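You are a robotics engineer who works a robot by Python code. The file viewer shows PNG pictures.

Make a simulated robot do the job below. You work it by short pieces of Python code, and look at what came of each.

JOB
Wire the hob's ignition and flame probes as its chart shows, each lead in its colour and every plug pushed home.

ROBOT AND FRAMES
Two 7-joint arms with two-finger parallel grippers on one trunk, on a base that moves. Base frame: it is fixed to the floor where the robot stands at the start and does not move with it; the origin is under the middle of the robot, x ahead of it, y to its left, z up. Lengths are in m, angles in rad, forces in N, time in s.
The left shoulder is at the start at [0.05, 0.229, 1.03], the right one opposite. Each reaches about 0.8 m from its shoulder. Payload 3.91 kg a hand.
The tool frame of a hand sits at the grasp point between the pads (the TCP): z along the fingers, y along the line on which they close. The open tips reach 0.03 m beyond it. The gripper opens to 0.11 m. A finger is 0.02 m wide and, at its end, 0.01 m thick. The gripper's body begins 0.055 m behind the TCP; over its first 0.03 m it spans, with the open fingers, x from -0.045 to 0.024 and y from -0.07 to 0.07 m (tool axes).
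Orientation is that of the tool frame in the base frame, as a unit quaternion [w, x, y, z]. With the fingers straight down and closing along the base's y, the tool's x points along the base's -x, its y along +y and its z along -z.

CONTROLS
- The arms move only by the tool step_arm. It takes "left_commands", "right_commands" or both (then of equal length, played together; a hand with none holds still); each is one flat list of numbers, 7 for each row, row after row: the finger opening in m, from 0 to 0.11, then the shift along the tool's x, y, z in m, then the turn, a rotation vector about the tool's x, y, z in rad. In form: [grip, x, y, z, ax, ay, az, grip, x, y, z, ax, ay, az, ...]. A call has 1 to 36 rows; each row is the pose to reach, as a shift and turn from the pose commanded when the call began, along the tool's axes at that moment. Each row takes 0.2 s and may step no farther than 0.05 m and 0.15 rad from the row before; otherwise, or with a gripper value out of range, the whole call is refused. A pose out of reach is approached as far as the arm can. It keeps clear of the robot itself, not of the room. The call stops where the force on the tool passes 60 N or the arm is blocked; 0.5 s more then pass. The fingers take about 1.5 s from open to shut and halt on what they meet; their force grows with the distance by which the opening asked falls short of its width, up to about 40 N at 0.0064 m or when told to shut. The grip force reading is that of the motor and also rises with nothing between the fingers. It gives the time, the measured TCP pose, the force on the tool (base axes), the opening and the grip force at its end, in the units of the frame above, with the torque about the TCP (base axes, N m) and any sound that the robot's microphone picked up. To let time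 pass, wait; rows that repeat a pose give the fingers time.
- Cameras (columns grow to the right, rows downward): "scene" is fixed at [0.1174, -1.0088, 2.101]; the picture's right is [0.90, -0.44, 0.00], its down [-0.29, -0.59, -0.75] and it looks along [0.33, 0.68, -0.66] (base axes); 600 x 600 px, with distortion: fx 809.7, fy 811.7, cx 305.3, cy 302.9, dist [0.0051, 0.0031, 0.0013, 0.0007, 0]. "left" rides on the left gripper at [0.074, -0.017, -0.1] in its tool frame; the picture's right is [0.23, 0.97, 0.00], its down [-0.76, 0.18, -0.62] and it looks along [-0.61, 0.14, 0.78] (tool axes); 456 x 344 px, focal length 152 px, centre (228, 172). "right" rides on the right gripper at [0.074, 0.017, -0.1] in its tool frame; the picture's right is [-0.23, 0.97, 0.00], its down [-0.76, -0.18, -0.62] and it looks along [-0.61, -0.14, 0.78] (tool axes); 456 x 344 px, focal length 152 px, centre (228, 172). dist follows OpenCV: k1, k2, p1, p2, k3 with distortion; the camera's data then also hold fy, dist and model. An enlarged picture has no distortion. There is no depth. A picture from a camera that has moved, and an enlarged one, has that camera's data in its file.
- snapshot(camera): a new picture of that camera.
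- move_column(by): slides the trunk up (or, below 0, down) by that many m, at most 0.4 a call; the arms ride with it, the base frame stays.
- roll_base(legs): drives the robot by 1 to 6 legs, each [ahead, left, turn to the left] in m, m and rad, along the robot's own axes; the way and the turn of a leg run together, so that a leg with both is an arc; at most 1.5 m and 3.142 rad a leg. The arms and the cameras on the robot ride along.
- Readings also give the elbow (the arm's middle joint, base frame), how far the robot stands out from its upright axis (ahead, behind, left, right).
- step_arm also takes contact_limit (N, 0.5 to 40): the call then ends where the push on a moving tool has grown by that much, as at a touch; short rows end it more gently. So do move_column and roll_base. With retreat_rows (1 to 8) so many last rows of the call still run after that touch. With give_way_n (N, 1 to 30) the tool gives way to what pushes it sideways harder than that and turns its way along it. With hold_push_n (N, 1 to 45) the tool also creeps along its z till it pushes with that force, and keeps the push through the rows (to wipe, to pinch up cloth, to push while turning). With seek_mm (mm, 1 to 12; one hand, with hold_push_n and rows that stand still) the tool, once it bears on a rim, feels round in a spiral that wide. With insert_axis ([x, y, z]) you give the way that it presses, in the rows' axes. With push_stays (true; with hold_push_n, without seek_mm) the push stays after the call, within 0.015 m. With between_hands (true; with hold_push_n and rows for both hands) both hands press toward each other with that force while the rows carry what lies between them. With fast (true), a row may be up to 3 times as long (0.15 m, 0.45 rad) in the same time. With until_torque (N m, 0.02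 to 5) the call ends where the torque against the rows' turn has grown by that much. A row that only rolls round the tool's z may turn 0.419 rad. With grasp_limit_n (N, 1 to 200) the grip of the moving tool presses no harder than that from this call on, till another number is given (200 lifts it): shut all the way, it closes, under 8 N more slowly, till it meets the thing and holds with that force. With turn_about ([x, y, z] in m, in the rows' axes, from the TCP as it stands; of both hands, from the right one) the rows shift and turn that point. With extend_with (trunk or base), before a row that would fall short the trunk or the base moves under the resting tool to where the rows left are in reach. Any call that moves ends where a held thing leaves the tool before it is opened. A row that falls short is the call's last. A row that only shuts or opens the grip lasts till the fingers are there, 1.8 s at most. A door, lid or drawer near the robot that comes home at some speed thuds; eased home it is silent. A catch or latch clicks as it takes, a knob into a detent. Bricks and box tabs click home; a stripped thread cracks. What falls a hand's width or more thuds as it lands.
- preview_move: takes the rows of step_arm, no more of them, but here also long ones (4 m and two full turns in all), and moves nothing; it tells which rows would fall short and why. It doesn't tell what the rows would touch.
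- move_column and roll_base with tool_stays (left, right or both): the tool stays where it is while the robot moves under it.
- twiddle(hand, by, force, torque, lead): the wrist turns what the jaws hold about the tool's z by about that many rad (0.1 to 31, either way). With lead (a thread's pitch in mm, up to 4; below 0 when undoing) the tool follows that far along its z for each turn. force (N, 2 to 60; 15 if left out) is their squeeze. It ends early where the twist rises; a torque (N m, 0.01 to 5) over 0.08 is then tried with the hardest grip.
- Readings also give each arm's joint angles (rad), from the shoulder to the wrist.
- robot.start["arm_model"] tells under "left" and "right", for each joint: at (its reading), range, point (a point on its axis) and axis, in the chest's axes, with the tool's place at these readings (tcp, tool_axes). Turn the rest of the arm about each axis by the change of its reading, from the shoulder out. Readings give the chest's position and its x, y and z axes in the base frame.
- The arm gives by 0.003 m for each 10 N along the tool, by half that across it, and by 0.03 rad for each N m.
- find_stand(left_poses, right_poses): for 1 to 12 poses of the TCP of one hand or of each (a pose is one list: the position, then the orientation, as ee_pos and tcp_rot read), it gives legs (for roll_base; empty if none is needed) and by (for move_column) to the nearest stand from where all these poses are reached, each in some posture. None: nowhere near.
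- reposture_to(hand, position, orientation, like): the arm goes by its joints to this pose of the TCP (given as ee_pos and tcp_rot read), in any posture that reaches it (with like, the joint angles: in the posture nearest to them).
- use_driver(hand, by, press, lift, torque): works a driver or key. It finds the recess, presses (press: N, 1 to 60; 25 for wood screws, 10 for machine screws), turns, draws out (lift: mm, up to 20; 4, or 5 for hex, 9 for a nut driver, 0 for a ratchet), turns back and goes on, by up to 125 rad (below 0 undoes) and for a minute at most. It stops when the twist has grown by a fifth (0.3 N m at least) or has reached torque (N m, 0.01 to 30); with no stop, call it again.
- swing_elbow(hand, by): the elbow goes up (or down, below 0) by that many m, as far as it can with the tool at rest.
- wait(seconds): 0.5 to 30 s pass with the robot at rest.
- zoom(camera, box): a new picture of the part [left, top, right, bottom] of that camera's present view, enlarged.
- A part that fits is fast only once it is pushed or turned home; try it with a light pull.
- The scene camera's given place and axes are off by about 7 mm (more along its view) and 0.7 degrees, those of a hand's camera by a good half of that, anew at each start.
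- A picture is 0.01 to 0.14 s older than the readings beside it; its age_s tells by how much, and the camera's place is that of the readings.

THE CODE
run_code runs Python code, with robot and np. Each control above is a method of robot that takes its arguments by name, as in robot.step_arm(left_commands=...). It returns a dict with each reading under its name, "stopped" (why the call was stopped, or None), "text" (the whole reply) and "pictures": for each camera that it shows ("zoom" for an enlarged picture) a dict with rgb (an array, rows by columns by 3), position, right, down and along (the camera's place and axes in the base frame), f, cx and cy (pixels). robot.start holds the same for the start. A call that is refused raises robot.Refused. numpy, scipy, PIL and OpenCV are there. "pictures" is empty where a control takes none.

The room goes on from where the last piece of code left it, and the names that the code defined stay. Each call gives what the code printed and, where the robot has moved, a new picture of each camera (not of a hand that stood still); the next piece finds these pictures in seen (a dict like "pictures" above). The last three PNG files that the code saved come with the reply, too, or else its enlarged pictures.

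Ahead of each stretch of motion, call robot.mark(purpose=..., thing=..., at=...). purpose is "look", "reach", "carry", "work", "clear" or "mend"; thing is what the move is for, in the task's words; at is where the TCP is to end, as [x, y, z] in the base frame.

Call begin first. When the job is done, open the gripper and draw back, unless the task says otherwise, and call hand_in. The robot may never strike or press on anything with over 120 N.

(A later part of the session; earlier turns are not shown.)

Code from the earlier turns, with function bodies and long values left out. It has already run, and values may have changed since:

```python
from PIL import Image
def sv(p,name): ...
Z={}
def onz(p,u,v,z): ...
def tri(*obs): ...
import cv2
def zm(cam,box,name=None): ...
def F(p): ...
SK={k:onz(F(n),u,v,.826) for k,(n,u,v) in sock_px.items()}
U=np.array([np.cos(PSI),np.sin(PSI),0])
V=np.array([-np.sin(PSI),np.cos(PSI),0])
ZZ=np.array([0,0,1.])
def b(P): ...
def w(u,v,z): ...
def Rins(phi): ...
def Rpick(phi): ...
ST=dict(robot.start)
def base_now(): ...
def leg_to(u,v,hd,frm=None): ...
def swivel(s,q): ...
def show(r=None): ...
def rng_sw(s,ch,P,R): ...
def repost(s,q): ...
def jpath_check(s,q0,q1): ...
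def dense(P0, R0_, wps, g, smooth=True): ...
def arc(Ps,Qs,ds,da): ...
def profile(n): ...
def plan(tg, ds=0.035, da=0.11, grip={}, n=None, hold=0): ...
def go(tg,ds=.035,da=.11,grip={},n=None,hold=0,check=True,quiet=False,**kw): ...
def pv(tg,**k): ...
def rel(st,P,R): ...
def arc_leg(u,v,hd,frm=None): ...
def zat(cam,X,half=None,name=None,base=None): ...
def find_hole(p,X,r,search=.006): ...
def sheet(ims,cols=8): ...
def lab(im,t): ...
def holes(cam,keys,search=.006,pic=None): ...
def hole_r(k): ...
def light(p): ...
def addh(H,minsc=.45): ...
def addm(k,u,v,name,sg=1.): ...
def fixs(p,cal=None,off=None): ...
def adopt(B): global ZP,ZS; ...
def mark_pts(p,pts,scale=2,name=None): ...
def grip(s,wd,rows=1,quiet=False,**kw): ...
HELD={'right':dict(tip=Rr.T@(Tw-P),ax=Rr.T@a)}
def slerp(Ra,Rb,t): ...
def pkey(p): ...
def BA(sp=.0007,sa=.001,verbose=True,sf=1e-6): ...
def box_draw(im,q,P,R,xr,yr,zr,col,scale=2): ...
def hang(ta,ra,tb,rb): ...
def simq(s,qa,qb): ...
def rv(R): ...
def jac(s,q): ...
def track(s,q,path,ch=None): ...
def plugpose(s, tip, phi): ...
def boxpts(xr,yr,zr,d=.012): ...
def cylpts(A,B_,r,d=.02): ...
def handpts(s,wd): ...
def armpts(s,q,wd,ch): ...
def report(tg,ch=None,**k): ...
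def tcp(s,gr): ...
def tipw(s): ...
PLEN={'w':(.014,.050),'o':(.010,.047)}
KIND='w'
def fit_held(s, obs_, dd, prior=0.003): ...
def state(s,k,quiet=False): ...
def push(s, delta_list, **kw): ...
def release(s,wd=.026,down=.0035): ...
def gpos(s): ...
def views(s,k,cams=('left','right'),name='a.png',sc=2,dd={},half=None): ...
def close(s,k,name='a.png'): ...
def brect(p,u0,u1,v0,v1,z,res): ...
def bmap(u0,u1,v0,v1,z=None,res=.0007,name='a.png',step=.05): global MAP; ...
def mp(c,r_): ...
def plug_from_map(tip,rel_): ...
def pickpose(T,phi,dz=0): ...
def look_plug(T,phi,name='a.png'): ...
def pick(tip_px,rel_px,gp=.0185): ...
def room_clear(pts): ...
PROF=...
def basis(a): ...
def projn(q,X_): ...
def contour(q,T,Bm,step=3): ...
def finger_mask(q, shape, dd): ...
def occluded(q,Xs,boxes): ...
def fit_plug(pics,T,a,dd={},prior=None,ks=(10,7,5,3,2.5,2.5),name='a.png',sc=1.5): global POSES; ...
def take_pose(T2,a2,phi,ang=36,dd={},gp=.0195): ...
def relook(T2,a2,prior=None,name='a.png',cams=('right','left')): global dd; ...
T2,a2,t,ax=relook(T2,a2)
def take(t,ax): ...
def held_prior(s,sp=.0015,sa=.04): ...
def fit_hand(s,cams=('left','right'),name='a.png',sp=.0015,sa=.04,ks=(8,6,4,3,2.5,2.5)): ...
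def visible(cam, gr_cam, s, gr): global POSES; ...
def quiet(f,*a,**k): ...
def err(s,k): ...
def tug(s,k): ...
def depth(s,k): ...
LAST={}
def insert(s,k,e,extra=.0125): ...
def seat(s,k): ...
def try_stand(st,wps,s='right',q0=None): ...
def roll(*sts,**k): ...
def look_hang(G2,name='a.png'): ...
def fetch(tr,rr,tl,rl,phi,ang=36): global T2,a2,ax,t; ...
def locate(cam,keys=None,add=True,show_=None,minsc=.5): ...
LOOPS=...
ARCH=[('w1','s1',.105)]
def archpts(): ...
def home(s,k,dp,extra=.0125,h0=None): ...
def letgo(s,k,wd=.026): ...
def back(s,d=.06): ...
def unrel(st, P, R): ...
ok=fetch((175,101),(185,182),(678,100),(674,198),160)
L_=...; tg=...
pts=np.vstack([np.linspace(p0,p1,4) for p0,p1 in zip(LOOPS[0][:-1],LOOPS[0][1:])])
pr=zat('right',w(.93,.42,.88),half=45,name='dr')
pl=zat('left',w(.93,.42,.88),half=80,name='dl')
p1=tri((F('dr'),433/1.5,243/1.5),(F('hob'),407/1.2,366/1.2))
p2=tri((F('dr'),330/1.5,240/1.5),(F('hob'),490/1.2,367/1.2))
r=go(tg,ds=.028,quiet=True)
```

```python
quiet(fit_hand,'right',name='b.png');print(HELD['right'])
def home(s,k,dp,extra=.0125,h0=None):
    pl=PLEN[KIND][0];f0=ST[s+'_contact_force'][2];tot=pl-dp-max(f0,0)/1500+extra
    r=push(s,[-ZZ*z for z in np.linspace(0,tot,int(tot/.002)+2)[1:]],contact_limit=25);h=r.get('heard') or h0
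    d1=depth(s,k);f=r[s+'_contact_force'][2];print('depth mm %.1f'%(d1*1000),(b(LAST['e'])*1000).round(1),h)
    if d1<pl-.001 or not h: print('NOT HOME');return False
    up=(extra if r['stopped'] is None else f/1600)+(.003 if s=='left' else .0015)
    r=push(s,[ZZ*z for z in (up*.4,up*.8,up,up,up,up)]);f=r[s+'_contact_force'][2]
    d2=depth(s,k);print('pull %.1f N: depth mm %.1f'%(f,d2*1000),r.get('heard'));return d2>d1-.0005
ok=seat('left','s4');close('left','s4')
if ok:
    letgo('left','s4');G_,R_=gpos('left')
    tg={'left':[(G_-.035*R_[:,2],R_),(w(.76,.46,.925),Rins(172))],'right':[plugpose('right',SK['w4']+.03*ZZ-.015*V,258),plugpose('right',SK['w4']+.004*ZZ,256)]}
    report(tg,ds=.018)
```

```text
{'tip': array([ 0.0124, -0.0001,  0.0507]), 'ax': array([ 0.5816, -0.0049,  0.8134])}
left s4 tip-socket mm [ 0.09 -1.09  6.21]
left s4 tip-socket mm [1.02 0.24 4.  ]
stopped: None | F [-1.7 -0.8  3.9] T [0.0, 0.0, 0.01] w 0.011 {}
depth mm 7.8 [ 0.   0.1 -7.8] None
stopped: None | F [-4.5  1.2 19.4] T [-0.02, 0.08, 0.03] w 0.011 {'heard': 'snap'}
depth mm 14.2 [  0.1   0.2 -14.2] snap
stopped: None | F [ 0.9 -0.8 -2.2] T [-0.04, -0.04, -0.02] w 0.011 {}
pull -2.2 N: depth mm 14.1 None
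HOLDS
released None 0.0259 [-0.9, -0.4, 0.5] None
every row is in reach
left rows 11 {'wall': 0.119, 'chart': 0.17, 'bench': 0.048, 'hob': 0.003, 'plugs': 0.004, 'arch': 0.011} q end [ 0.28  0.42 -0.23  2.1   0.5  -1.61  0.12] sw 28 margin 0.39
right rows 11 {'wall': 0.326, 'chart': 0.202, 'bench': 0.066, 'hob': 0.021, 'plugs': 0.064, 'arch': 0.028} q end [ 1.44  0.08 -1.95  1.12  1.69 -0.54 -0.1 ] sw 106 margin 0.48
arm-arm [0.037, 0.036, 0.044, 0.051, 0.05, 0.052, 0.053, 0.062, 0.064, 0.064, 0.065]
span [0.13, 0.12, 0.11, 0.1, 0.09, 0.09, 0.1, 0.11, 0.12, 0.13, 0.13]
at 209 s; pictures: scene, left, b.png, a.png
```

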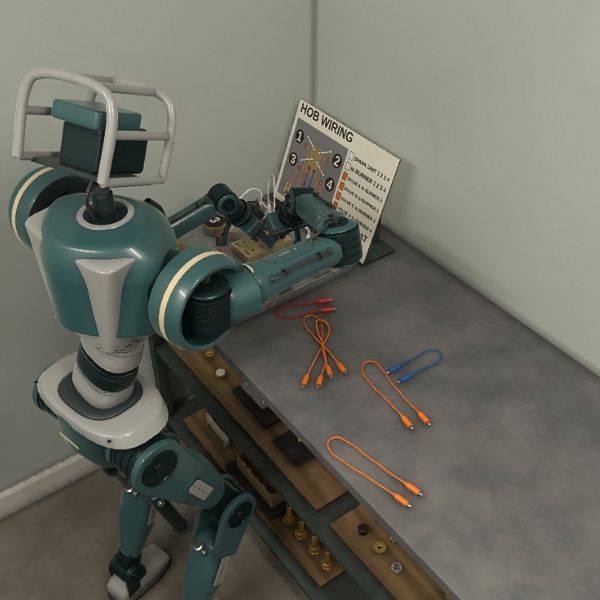

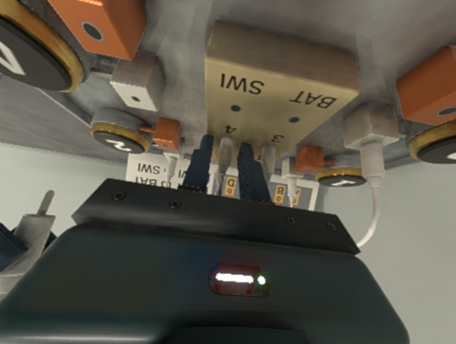

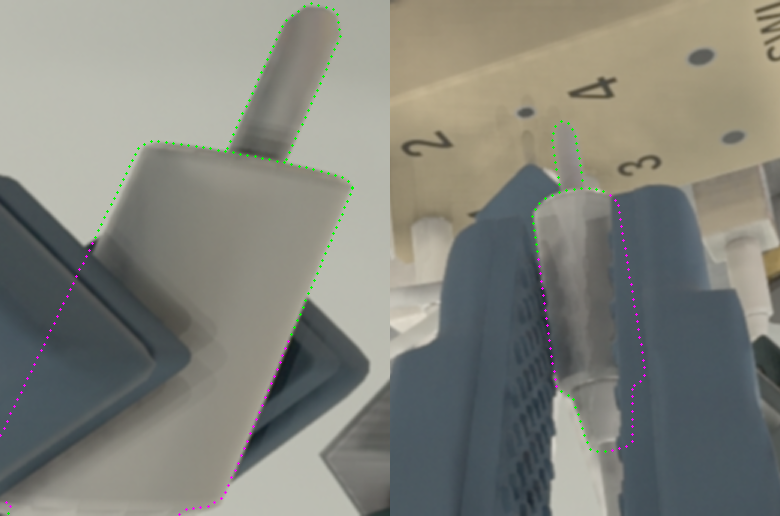

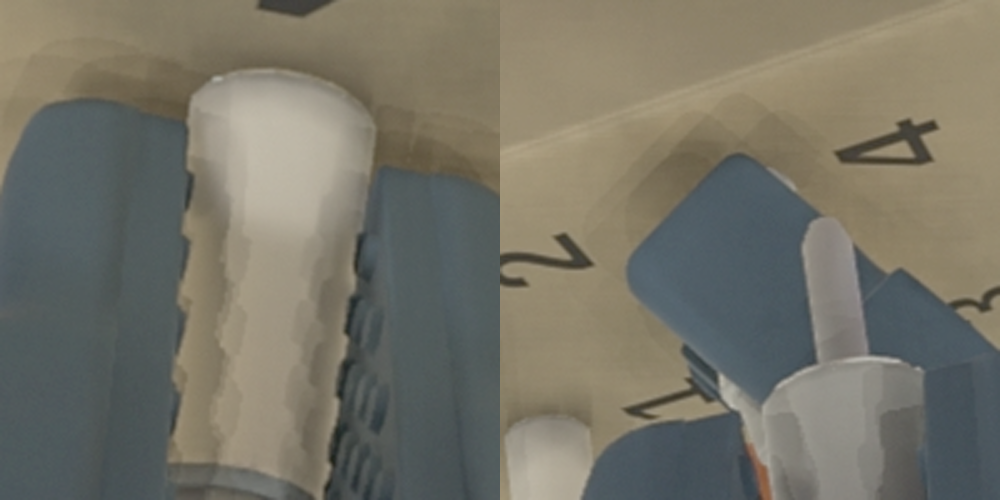

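```python
r=go(tg,ds=.018,quiet=True);print(r['stopped'],r['left_contact_force'],r['right_contact_force'])
dd={c:quiet(locate,c) for c in('left','right')};T,a=fit_hand('right',name='b.png',sp=.0007,sa=.015)
ok=seat('right','w4');close('right','w4')
if ok: letgo('right','w4',.028);back('right')
```

```text
None [0.1, -0.3, 0.2] [-0.1, -0.1, -0.4]
plug tip [0.8578 0.3945 0.8284] axis [-0.007  0.001 -1.   ] inliers 145/154 sd [0.1  0.16 0.11] [0.3 0.2]
right held tip [12.4  0.1 50.8] was [12.4 -0.1 50.7] angle 35.5 was 35.6 ay -0.000
right w4 tip-socket mm [0.42 0.63 3.65]
stopped: None | F [-1.  -1.   3.8] T [0.05, 0.05, 0.02] w 0.0108 {}
depth mm 8.3 [-0.   0.2 -8.3] None
stopped: None | F [-4.  -4.8 20.2] T [0.2, 0.03, 0.09] w 0.0108 {'heard': 'snap'}
depth mm 14.2 [  0.    0.5 -14.2] snap
stopped: None | F [ 1.5  4.2 -3.5] T [0.14, -0.06, -0.01] w 0.0108 {}
pull -3.5 N: depth mm 14.3 None
HOLDS
released None 0.0276 [0.3, 0.9, 0.0] None
back None [-0.2, -0.1, 0.2] None
at 219 s; pictures: scene, right, left, b.png, a.png
```

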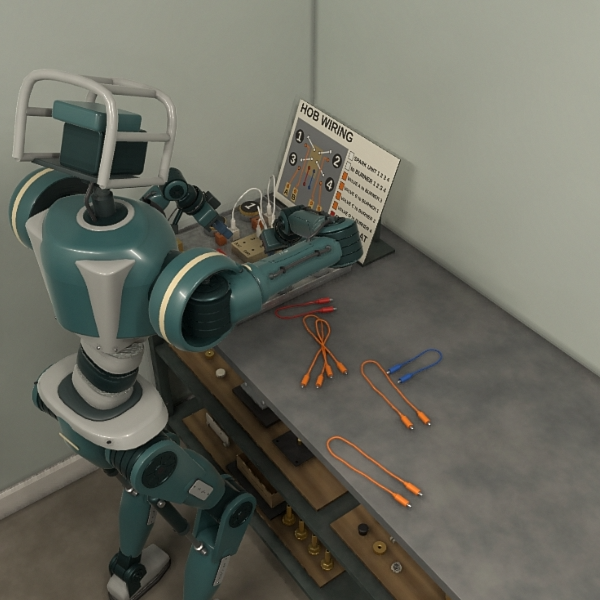

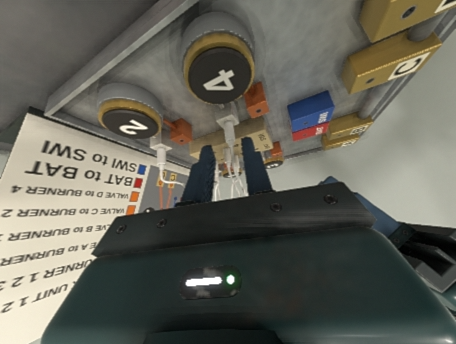

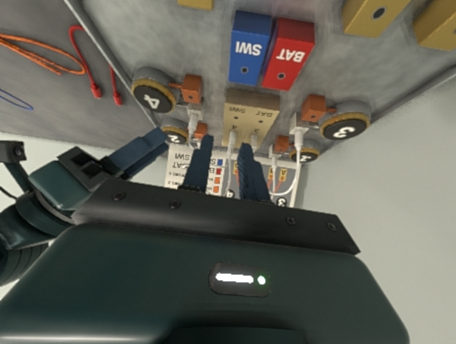

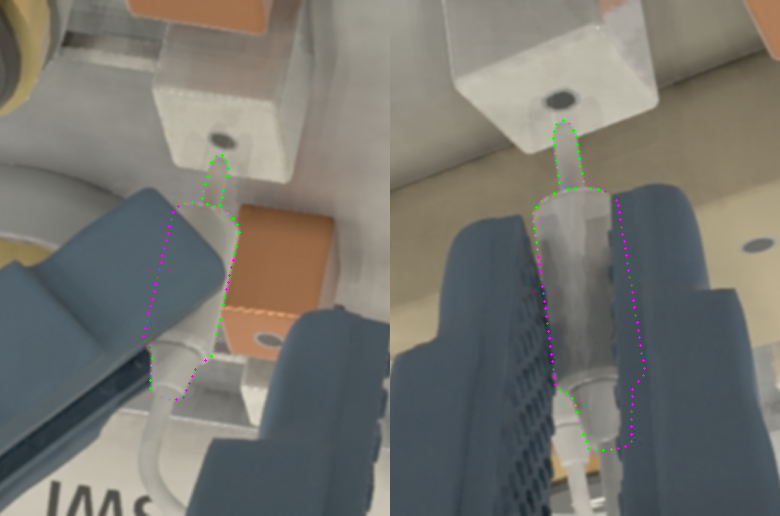

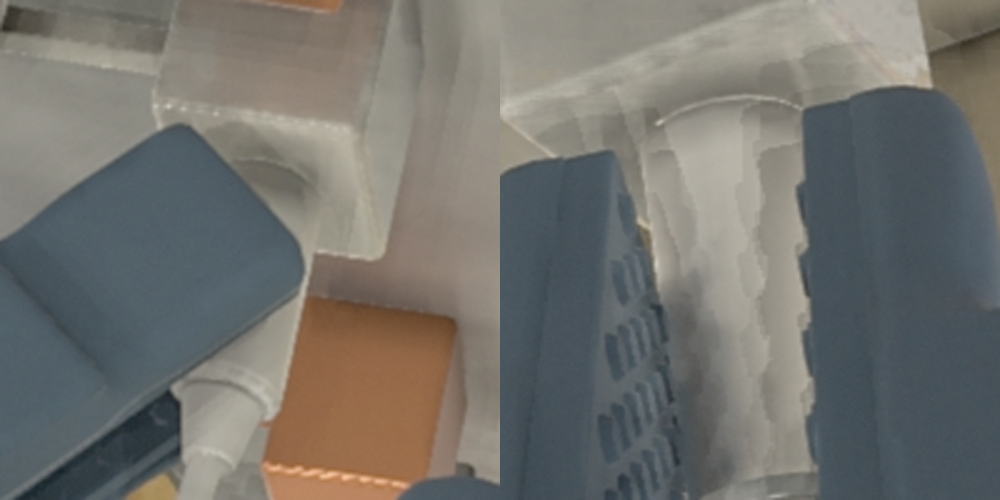

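```python
ARCH.append(('w4','s4',.105));bmap(.58,1.03,-.45,.30)
```

```text
at 219 s; pictures: a.png
```

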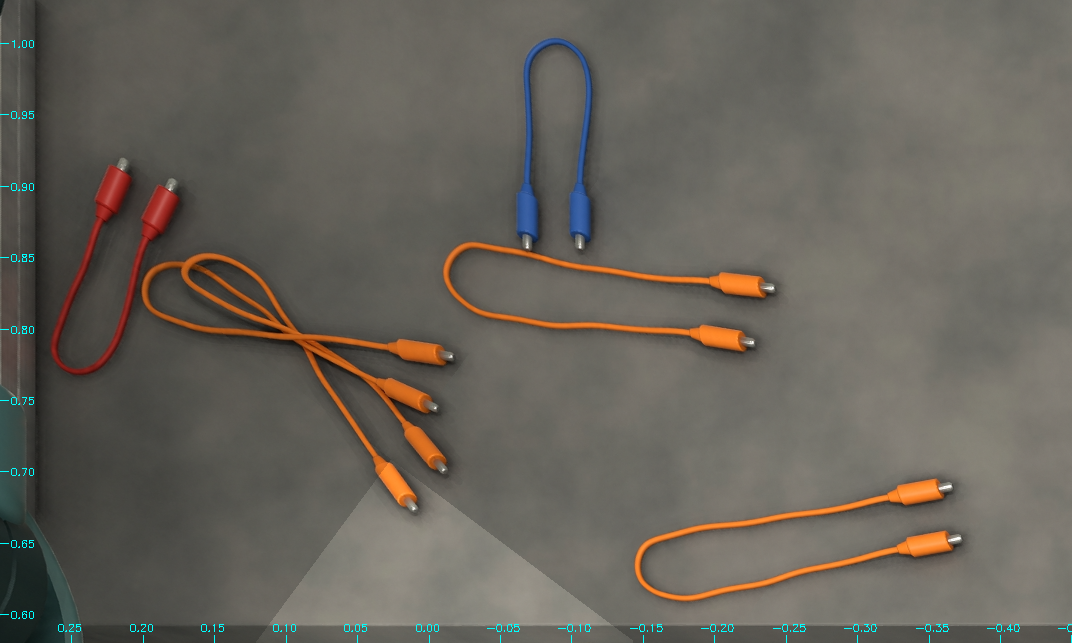

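```python
KIND='o';PLEN['o']=(.010,.047)
T,phi=plug_from_map((174,179),(149,238));Gp,Rp=pickpose(T,phi,.025)
tg={'right':[(w(.86,.27,.93),Rins(270)),(w(.88,.18,.92),slerp(Rins(315),Rpick(315),.55)),(Gp+.03*ZZ,Rp),(Gp,Rp)]}
report(tg,ds=.04,da=.14)
```

```text
tip [0.9047 0.1782 0.7874] L 0.0449 phi 337.0
every row is in reach
right rows 19 {'wall': 0.373, 'chart': 0.214, 'bench': 0.026, 'hob': 0.041, 'plugs': 0.051, 'arch': 0.043} q end [ 1.57 -0.16 -2.54  1.38  0.98 -1.31 -0.58] sw 139 margin 0.03
arm-arm [0.099, 0.122, 0.155, 0.18, 0.193, 0.196, 0.199, 0.202, 0.206, 0.208, 0.205, 0.191, 0.162, 0.141, 0.129, 0.109, 0.094, 0.097, 0.1]
at 219 s; pictures: scene
```

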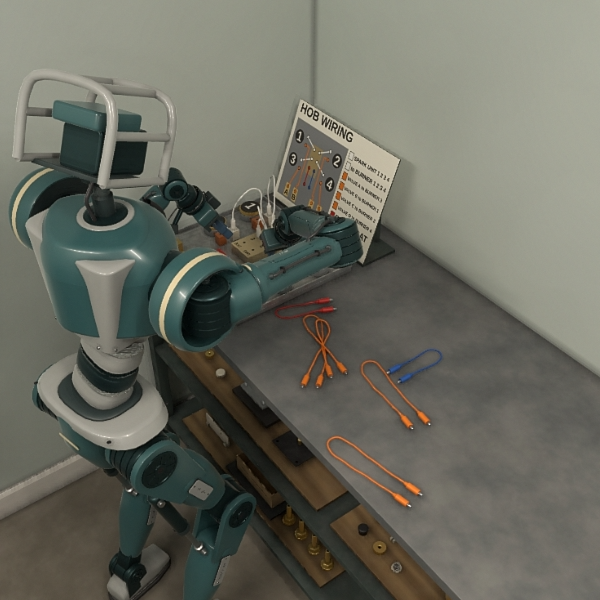

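```python
t_=pv({'right':tg['right']+[(Gp-.026*ZZ,Rp)]},ds=.04,da=.14);print(t_)
assert 'every row' in t_
robot.mark(purpose='reach',thing='red lead',at=tcp('right',(Gp,Rp)))
r=go(tg,ds=.04,da=.14,grip={'right':.03});look_plug(T,phi);sv(zm('scene',[205,165,335,295],'hob'),'b.png')
```

```text
every row is in reach
stopped: None t 223.6
left tcp_b [0.7513 0.4602 0.9412] F [-0.3, -0.4, 0.0] w 0.0259 g 0.1 q [ 0.28  0.4  -0.23  2.1   0.48 -1.61  0.12] sw 27 elb [0.398 0.534 0.928]
right tcp_b [0.8628 0.1964 0.8296] F [0.1, -0.3, -0.9] w 0.0299 g 0.1 q [ 1.39  0.02 -2.23  1.36  0.7  -1.5  -0.76] sw 115 elb [0.718 0.025 1.13 ]
base [ 0.325  0.164 12.355] chest z 1.1997 out [0.57, 0.295, 0.409, 0.295]
at 224 s; pictures: scene, right, a.png, b.png
```

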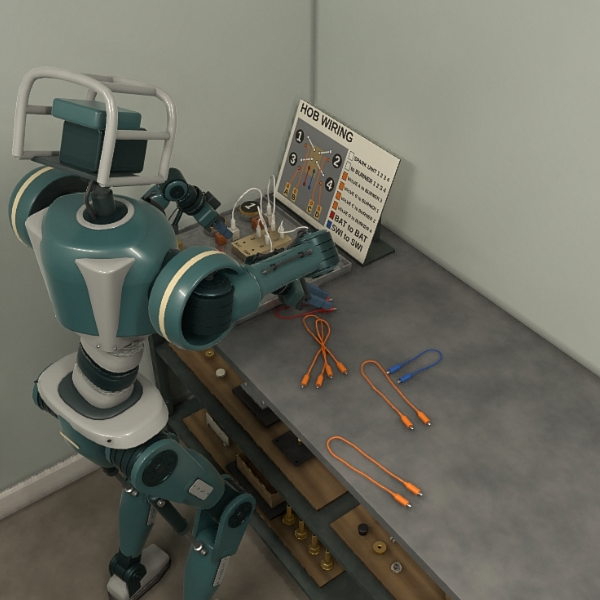

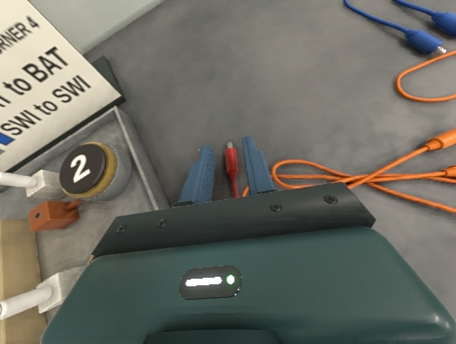

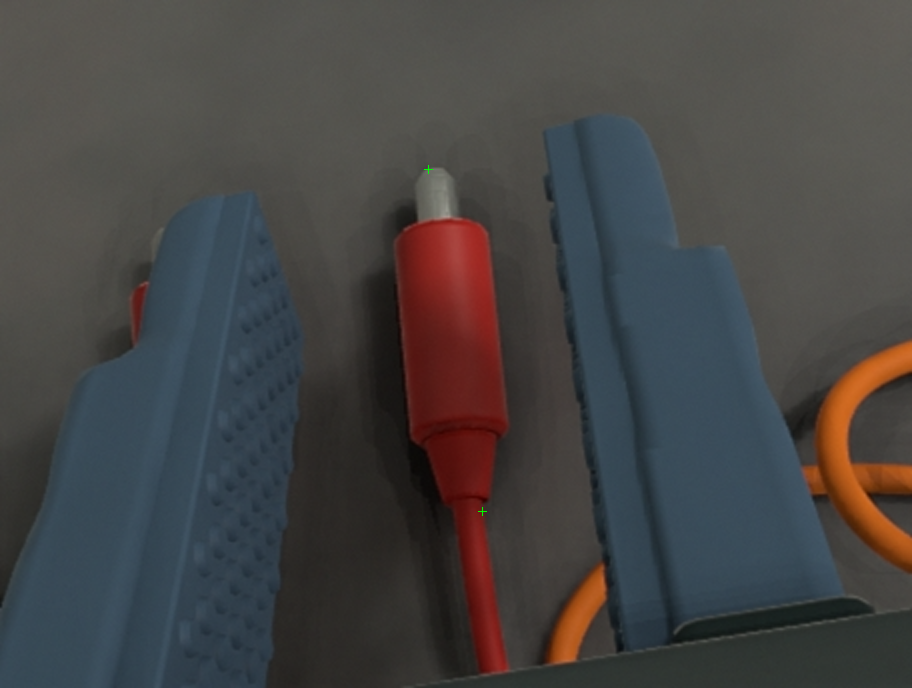

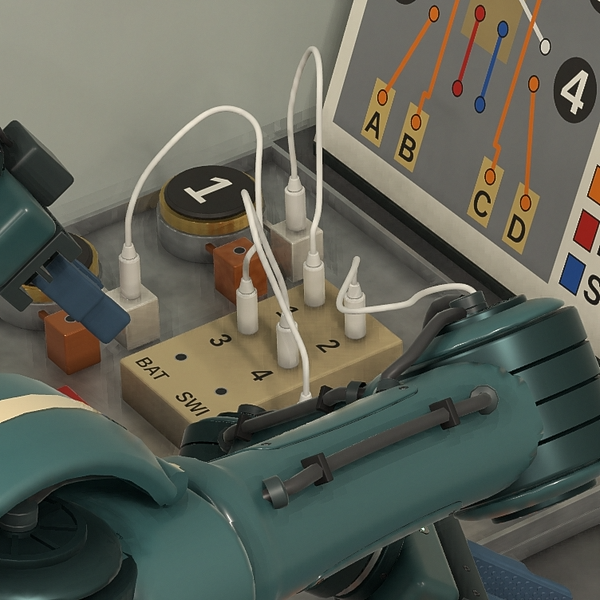

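```python
q=F('pk');T=onz(q,434/2,168/2,ZP);d=T-onz(q,467/2,503/2,ZP);a=d/np.linalg.norm(d);print(np.linalg.norm(d))
for nm,(u,v) in dict(Lf=(394,243),Rf=(489,232),Lb=(411,440),Rb=(508,428),pl=(416,195),pr=(456,192),rl=(425,450),rr=(497,443),el=(445,502),er=(490,497)).items():
    Y=onz(q,u/2,v/2,ZP)-T;print(nm,(Y@a*1000).round(1),(Y@np.cross(ZZ,a)*1000).round(1))
PLEN['o']=(.0095,.0455)
PROF['o']=[[(0,.0015),(.002,.00275),(.010,.00275)],[(.0095,.0058),(.0101,.00628),(.0359,.00628),(.0365,.0058)],[(.036,.0045),(.0455,.003)]]
dd={'left':np.zeros(3),'right':np.zeros(3)}
fit_plug(['pk'],T,a,dd,prior=lambda T_,a_:np.r_[(T_[2]-ZP)/.0002,a_[2]/.005],ks=(4,3,2.5),sc=2.5,name='b.png');
```

```text
0.04566767411277742
Lf -9.8 6.2
Rf -10.3 -6.3
Lb -36.7 6.3
Rb -36.8 -6.0
pl -3.5 2.7
pr -4.0 -2.6
rl -38.2 4.6
rr -38.6 -4.5
el -45.2 2.7
er -45.3 -2.9
plug tip [0.9038 0.1778 0.7874] axis [ 0.898 -0.44   0.   ] inliers 129/139 sd [0.17 0.12 0.2 ] [0.3 0.3]
at 224 s; pictures: b.png
```

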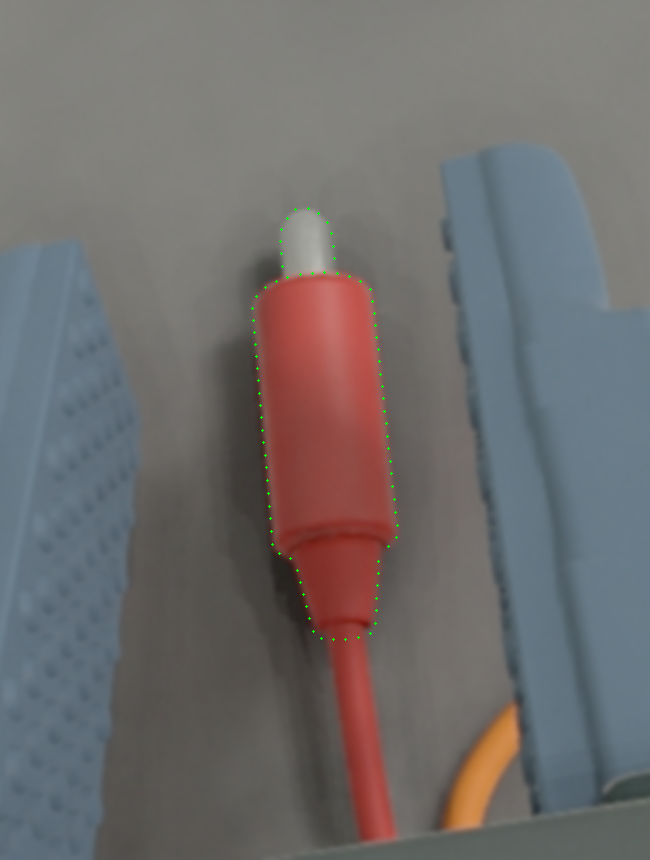

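```python
G,R,a=pick((434,168),(467,503))
Rb=Rins(266)
tg={'right':[(G+.03*ZZ,R),(w(.88,.17,.93),slerp(R,Rb,.45)),(w(.85,.17,1.05),slerp(R,Rb,.85)),(w(.81,.19,1.125),Rb)],'left':[(w(.74,.25,.945),Rins(160))]}
robot.mark(purpose='carry',thing='red lead',at=tcp('right',tg['right'][-1]))
report(tg,ds=.025,da=.11)
```

```text
tip [0.9043 0.1775 0.7874] L 0.0457 phi 333.9
down: None
width 0.0104 grip 40.2 F [0.3, 0.1, 0.7]
C1 z 0.7810
{'tip': array([0.0096, 0.    , 0.0468]), 'ax': array([0.5722, 0.    , 0.8201])}
every row is in reach
left rows 21 {'wall': 0.125, 'chart': 0.316, 'bench': 0.132, 'hob': 0.087, 'plugs': 0.107, 'arch': 0.087} q end [ 0.4   0.07 -0.69  2.13  0.22 -1.78  0.28] sw 18 margin 0.23
right rows 21 {'wall': 0.409, 'chart': 0.226, 'bench': 0.01, 'hob': 0.013, 'plugs': 0.11, 'arch': 0.118} q end [ 1.55  0.79 -1.22  1.82  1.79 -1.31 -0.24] sw 77 margin 0.39
arm-arm [0.097, 0.084, 0.076, 0.08, 0.085, 0.087, 0.094, 0.108, 0.126, 0.144, 0.145, 0.146, 0.148, 0.151, 0.152, 0.149, 0.138, 0.125, 0.117, 0.116, 0.114]
span [0.32, 0.3, 0.29, 0.28, 0.27, 0.26, 0.25, 0.24, 0.24, 0.23, 0.22, 0.21, 0.2, 0.2, 0.19, 0.19, 0.19, 0.19, 0.19, 0.2, 0.2]
at 226 s; pictures: scene, right, a.png
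```

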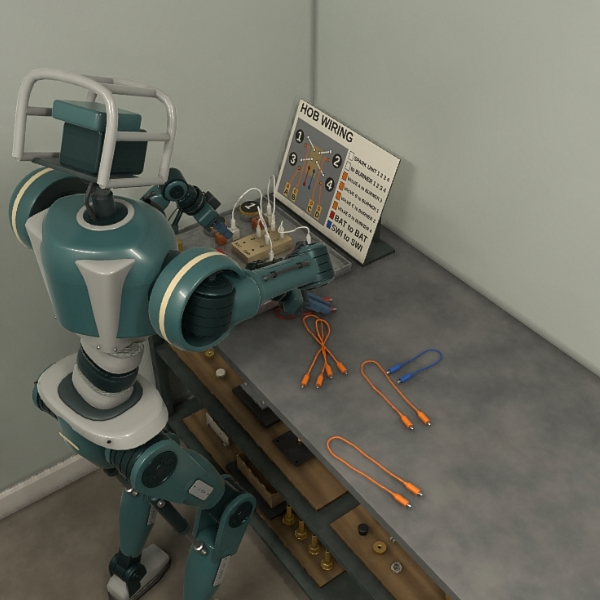

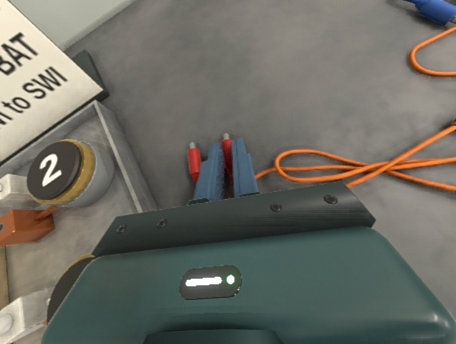

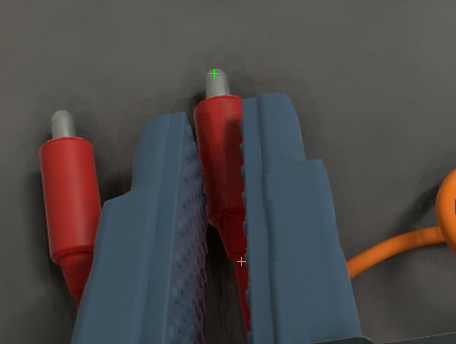

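```python
r=go(tg,ds=.025,da=.11,grip={'left':.04},quiet=True);print(r['stopped'])
```

```text
None
at 231 s; pictures: scene, right, left
```

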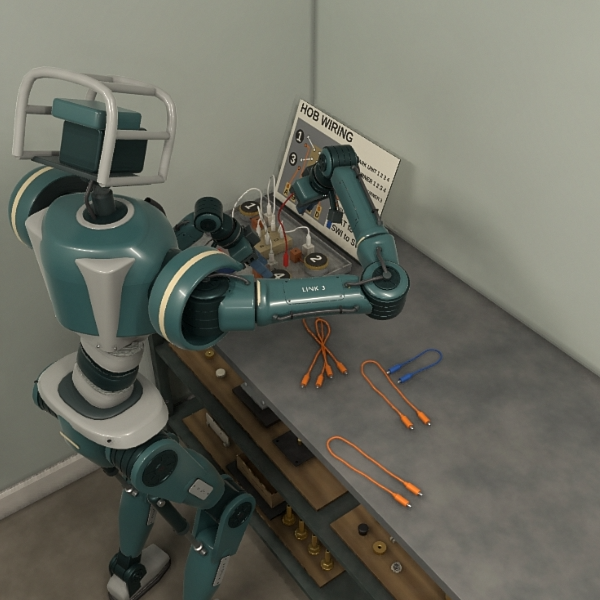

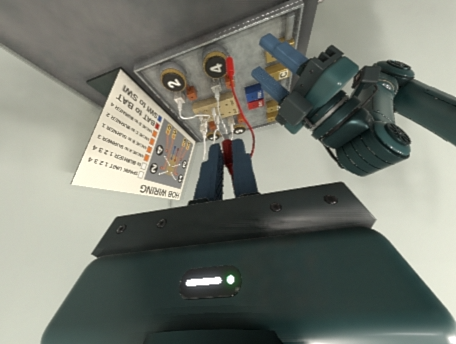

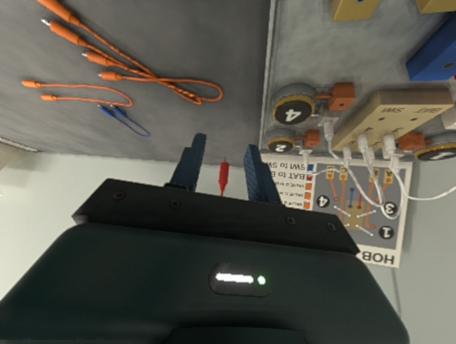

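```python
look_hang(w(.81,.22,.95))
```

```text
at 233 s; pictures: a.png
```

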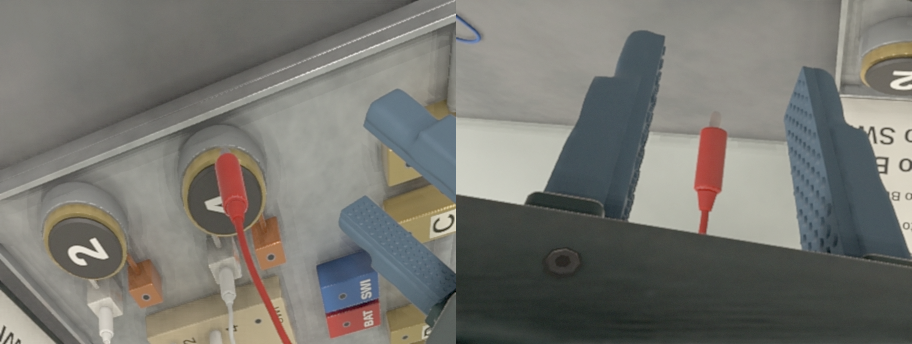

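```python
ok=fetch((225,146),(239,225),(715,111),(705,211),149)
if ok:
    L_=plugpose('left',SK['sbat']+.005*ZZ,180);R_=plugpose('right',w(.775,.405,.90),250)
    print(visible('right',R_,'left',L_),visible('left',L_,'right',R_))
    tg={'left':[plugpose('left',w(.775,.36,.925),165),plugpose('left',SK['sbat']+.075*ZZ-.05*U-.015*V,178),plugpose('left',SK['sbat']+.025*ZZ-.005*U,180),L_],'right':[(w(.80,.22,1.10),Rins(264)),(w(.785,.33,1.01),Rins(256)),R_]}
    report(tg,ds=.03)
```

```text
tip [0.8112 0.2289 0.9202] [0.0002 0.0002] relief [0.8104 0.2326 0.9668] [0.0012 0.0012] L 0.0467 axis [ 0.0175 -0.0794 -0.9967]
fit moved it by [1.1 0.7 1.3] axis [ 0.033 -0.05  -0.998]
left located by [('o2', 0.1)] shift mm [-0.49  0.19 -0.59]
right located by [('D', 1.3), ('o1', 0.9), ('sbat', 0.3), ('sswi', 0.1), ('o2', 0.8)] shift mm [ 0.39 -0.14 -0.14]
plug tip [0.8156 0.2255 0.9202] axis [ 0.039 -0.047 -0.998] inliers 163/254 sd [0.21 0.14 0.1 ] [0.3 0.4]
in left hand: tip [14.5 -0.6 49.1] angle 36.1 ay 0.003 grip pt [-2.6 -0.6 25.6]
NOT CLOSED
at 234 s; pictures: scene, left, b.png, a.png
```

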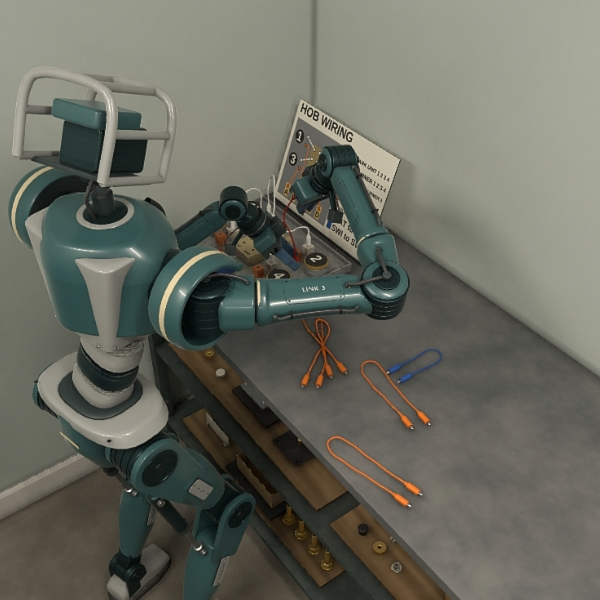

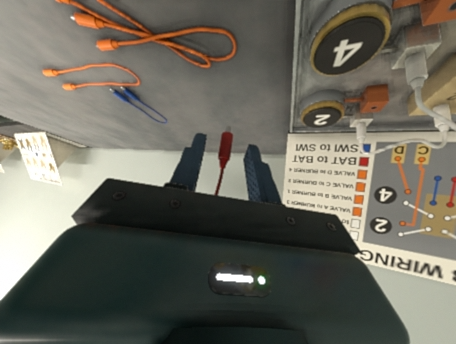

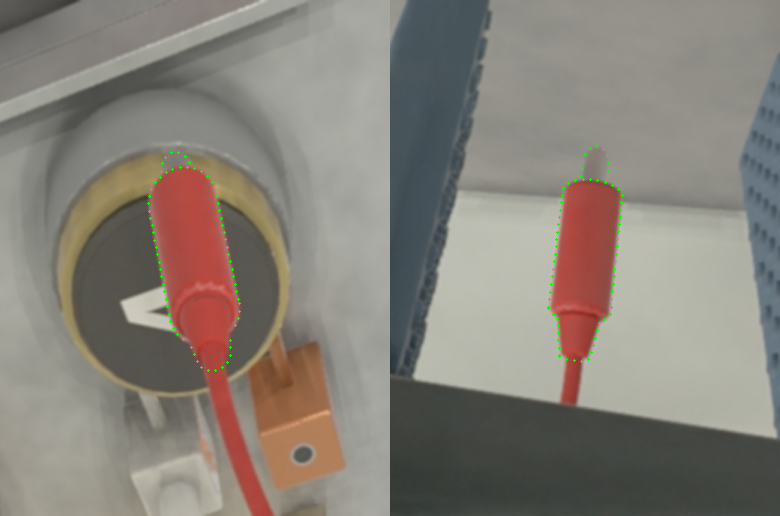

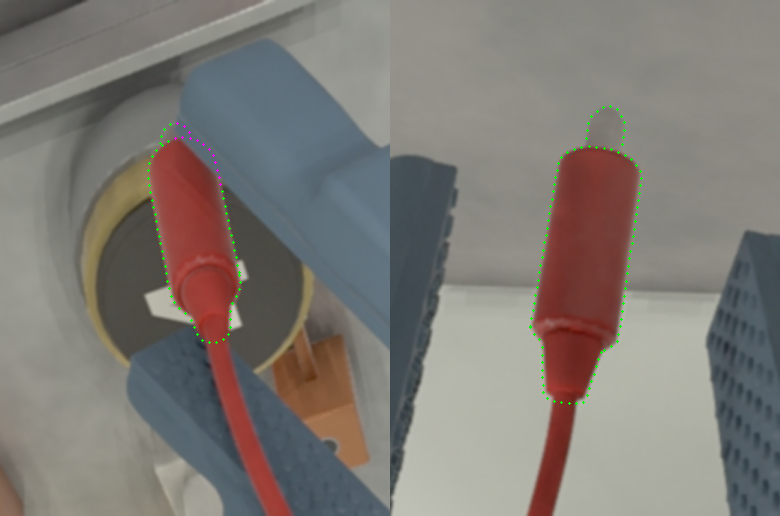

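```python
T2,a2,t,ax=relook(T2,a2);gp=t-ax*(PLEN[KIND][0]+.0195)
assert abs(gp[1])<.006 and gp[2]<.027 and gp[0]>-.007
take(t,ax)
L_=plugpose('left',SK['sbat']+.005*ZZ,180);R_=plugpose('right',w(.775,.405,.90),250)
print(visible('right',R_,'left',L_),visible('left',L_,'right',R_))
tg={'left':[plugpose('left',w(.775,.36,.925),165),plugpose('left',SK['sbat']+.075*ZZ-.05*U-.015*V,178),plugpose('left',SK['sbat']+.025*ZZ-.005*U,180),L_],'right':[(w(.80,.22,1.10),Rins(264)),(w(.785,.33,1.01),Rins(256)),R_]}
report(tg,ds=.03)
pts=archpts();pr=zat('right',w(.88,.47,.90),half=55,name='dr');pl=zat('left',w(.88,.47,.92),half=90,name='dl')
Image.fromarray(np.hstack([mark_pts(p,pts[::2],scale=1.5) for p in(pr,pl)])).save('b.png')
```

```text
left located by [('o2', 0.1)] shift mm [-0.49  0.19 -0.59]
right located by [('D', 1.3), ('o1', 1.0), ('sbat', 0.2), ('sswi', 0.1), ('o2', 0.8)] shift mm [ 0.4  -0.15 -0.14]
plug tip [0.8156 0.2255 0.9202] axis [ 0.039 -0.046 -0.998] inliers 156/254 sd [0.21 0.14 0.1 ] [0.3 0.4]
in left hand: tip [14.5 -0.5 49.1] angle 36.1 ay 0.003 grip pt [-2.6 -0.6 25.6]
width 0.0107 39.7
[1 1 1 0 0 0 0] [0 0 0 0 0 0 0]
every row is in reach
left rows 14 {'wall': 0.122, 'chart': 0.222, 'bench': 0.067, 'hob': 0.022, 'plugs': 0.033, 'arch': 0.039} q end [ 0.39  0.34 -0.26  1.67  0.39 -1.33  0.08] sw 25 margin 0.30
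right rows 14 {'wall': 0.314, 'chart': 0.304, 'bench': 0.133, 'hob': 0.088, 'plugs': 0.086, 'arch': 0.066} q end [ 1.29  0.16 -1.55  1.54  1.04 -0.98  0.46] sw 80 margin 0.56
arm-arm [0.068, 0.063, 0.06, 0.059, 0.06, 0.057, 0.053, 0.055, 0.061, 0.07, 0.063, 0.051, 0.041, 0.035]
span [0.17, 0.16, 0.15, 0.14, 0.13, 0.13, 0.13, 0.13, 0.14, 0.14, 0.14, 0.14, 0.14, 0.14]
Traceback (most recent call last):
  File "code119", line 9, in <module>
    Image.fromarray(np.hstack([mark_pts(p,pts[::2],scale=1.5) for p in(pr,pl)])).save('b.png')
                               ~~~~~~~~^^^^^^^^^^^^^^^^^^^^^^
  File "code32", line 6, in mark_pts
    im=cv2.resize(p['rgb'],None,fx=scale,fy=scale,interpolation=cv2.INTER_CUBIC);q=F(p)
                  ~^^^^^^^
TypeError: 'NoneType' object is not subscriptable
at 235 s; pictures: scene, left, a.png
```

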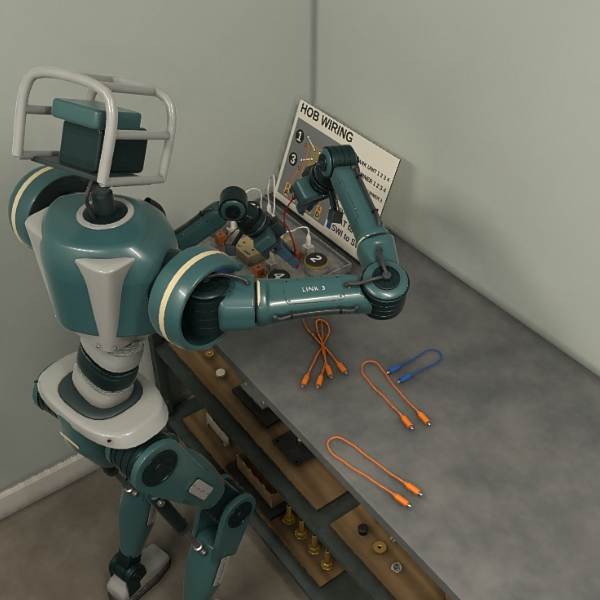

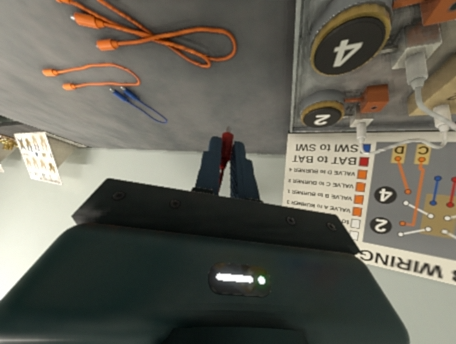

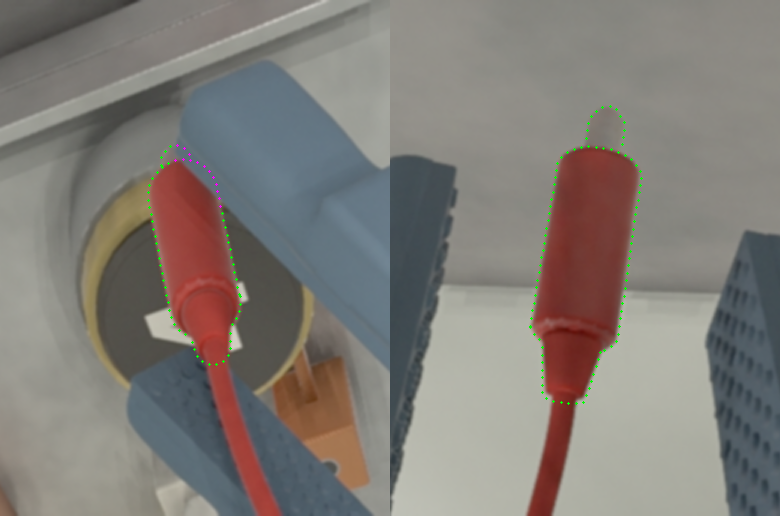

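```python
pr=zat('right',w(.88,.47,.90),half=55,name='dr')
Image.fromarray(np.hstack([cv2.copyMakeBorder(mark_pts(pr,pts[::2],scale=1.5),0,84,0,0,0),mark_pts(Z['hob'],pts[::2],scale=1)])).save('b.png')
```

```text
at 235 s; pictures: b.png
```

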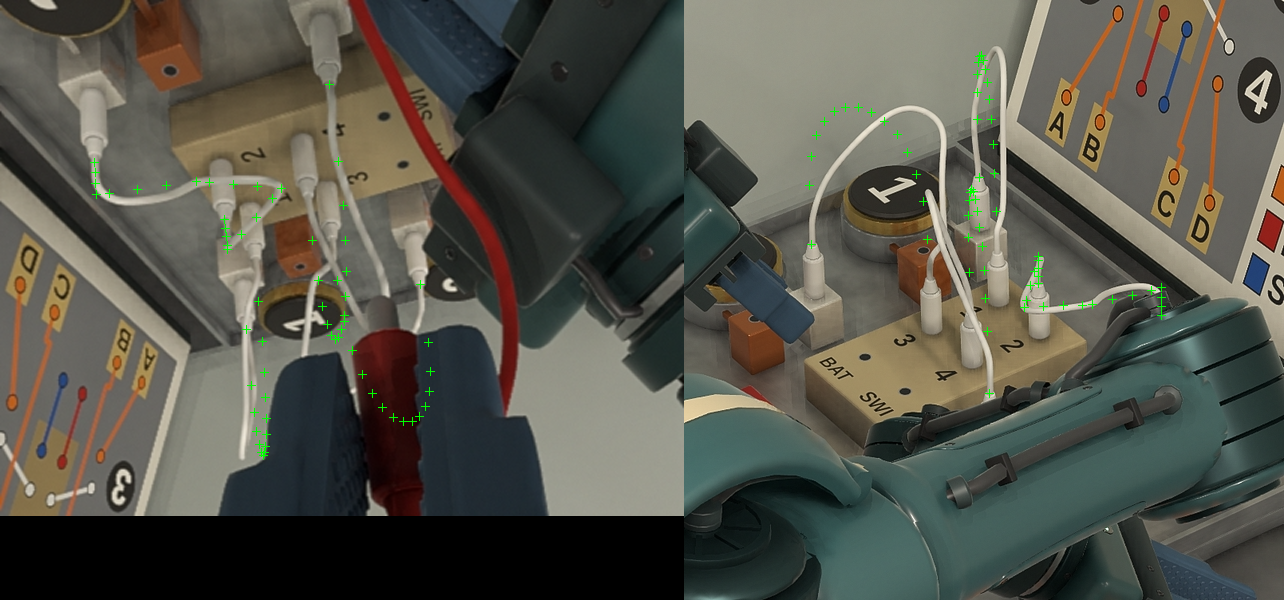

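```python
robot.mark(purpose='carry',thing='red lead to the BAT sockets',at=tcp('left',L_))
r=go(tg,ds=.028,quiet=True);print(r['stopped'])
dd={c:locate(c) for c in('left','right')};T,a=fit_hand('left');e=err('left','sbat')
```

```text
None
left located by [('bat', 0.9), ('o3', 0.3), ('o1', 1.0), ('sbat', 0.9), ('sswi', 0.4), ('o4', 0.4)] shift mm [-0.58  0.32  0.18]
right located by [('A', 1.1), ('B', 0.4), ('C', 1.2), ('bat', 0.3), ('swi', 0.7), ('o3', 0.9), ('o1', 1.1), ('sbat', 1.3), ('sswi', 0.1), ('o2', 0.6), ('o4', 0.8)] shift mm [-1.09 -1.19  1.39]
plug tip [0.8464 0.5063 0.8267] axis [-0.012  0.006 -1.   ] inliers 113/126 sd [0.29 0.15 0.19] [0.6 0.9]
left held tip [14.1 -0.1 49.3] was [14.5  0.  49.1] angle 36.7 was 36.1 ay 0.004
left sbat tip-socket mm [ 0.07 -0.54  1.93]
at 239 s; pictures: scene, right, left, a.png
```

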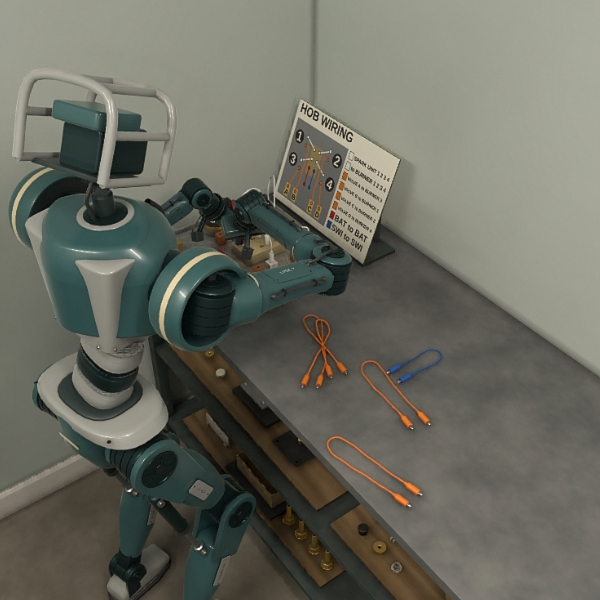

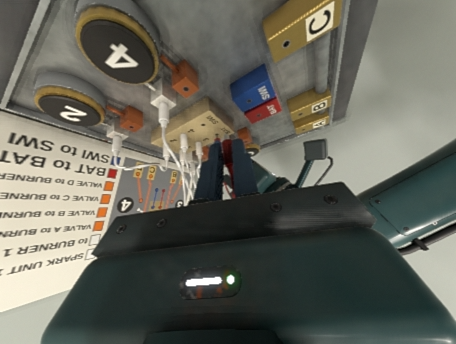

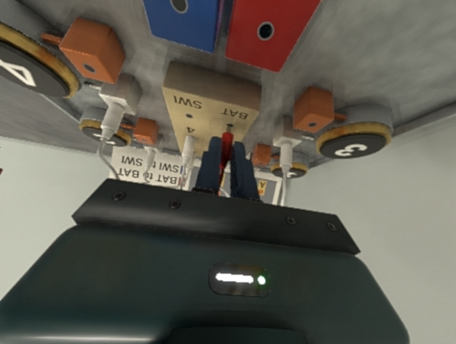

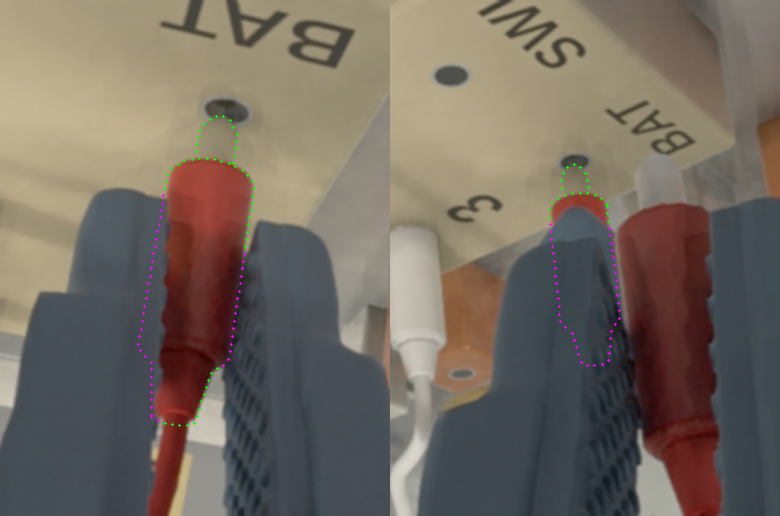

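```python
ok=seat('left','sbat');close('left','sbat')
```

```text
left sbat tip-socket mm [ 0.07 -0.54  1.93]
stopped: None | F [-0.2  0.1  4.4] T [-0.01, -0.02, 0.03] w 0.0107 {}
depth mm 2.6 [-0.3  0.1 -2.6] None
stopped: None | F [-3.6 -0.9 20.3] T [-0.03, -0.14, -0.04] w 0.0107 {'heard': 'snap'}
depth mm 9.5 [ 0.1  0.2 -9.5] snap
stopped: None | F [ 2.9 -1.2 -4. ] T [-0.03, -0.14, -0.01] w 0.0107 {}
pull -4.0 N: depth mm 9.6 None
HOLDS
at 244 s; pictures: scene, left, a.png
```

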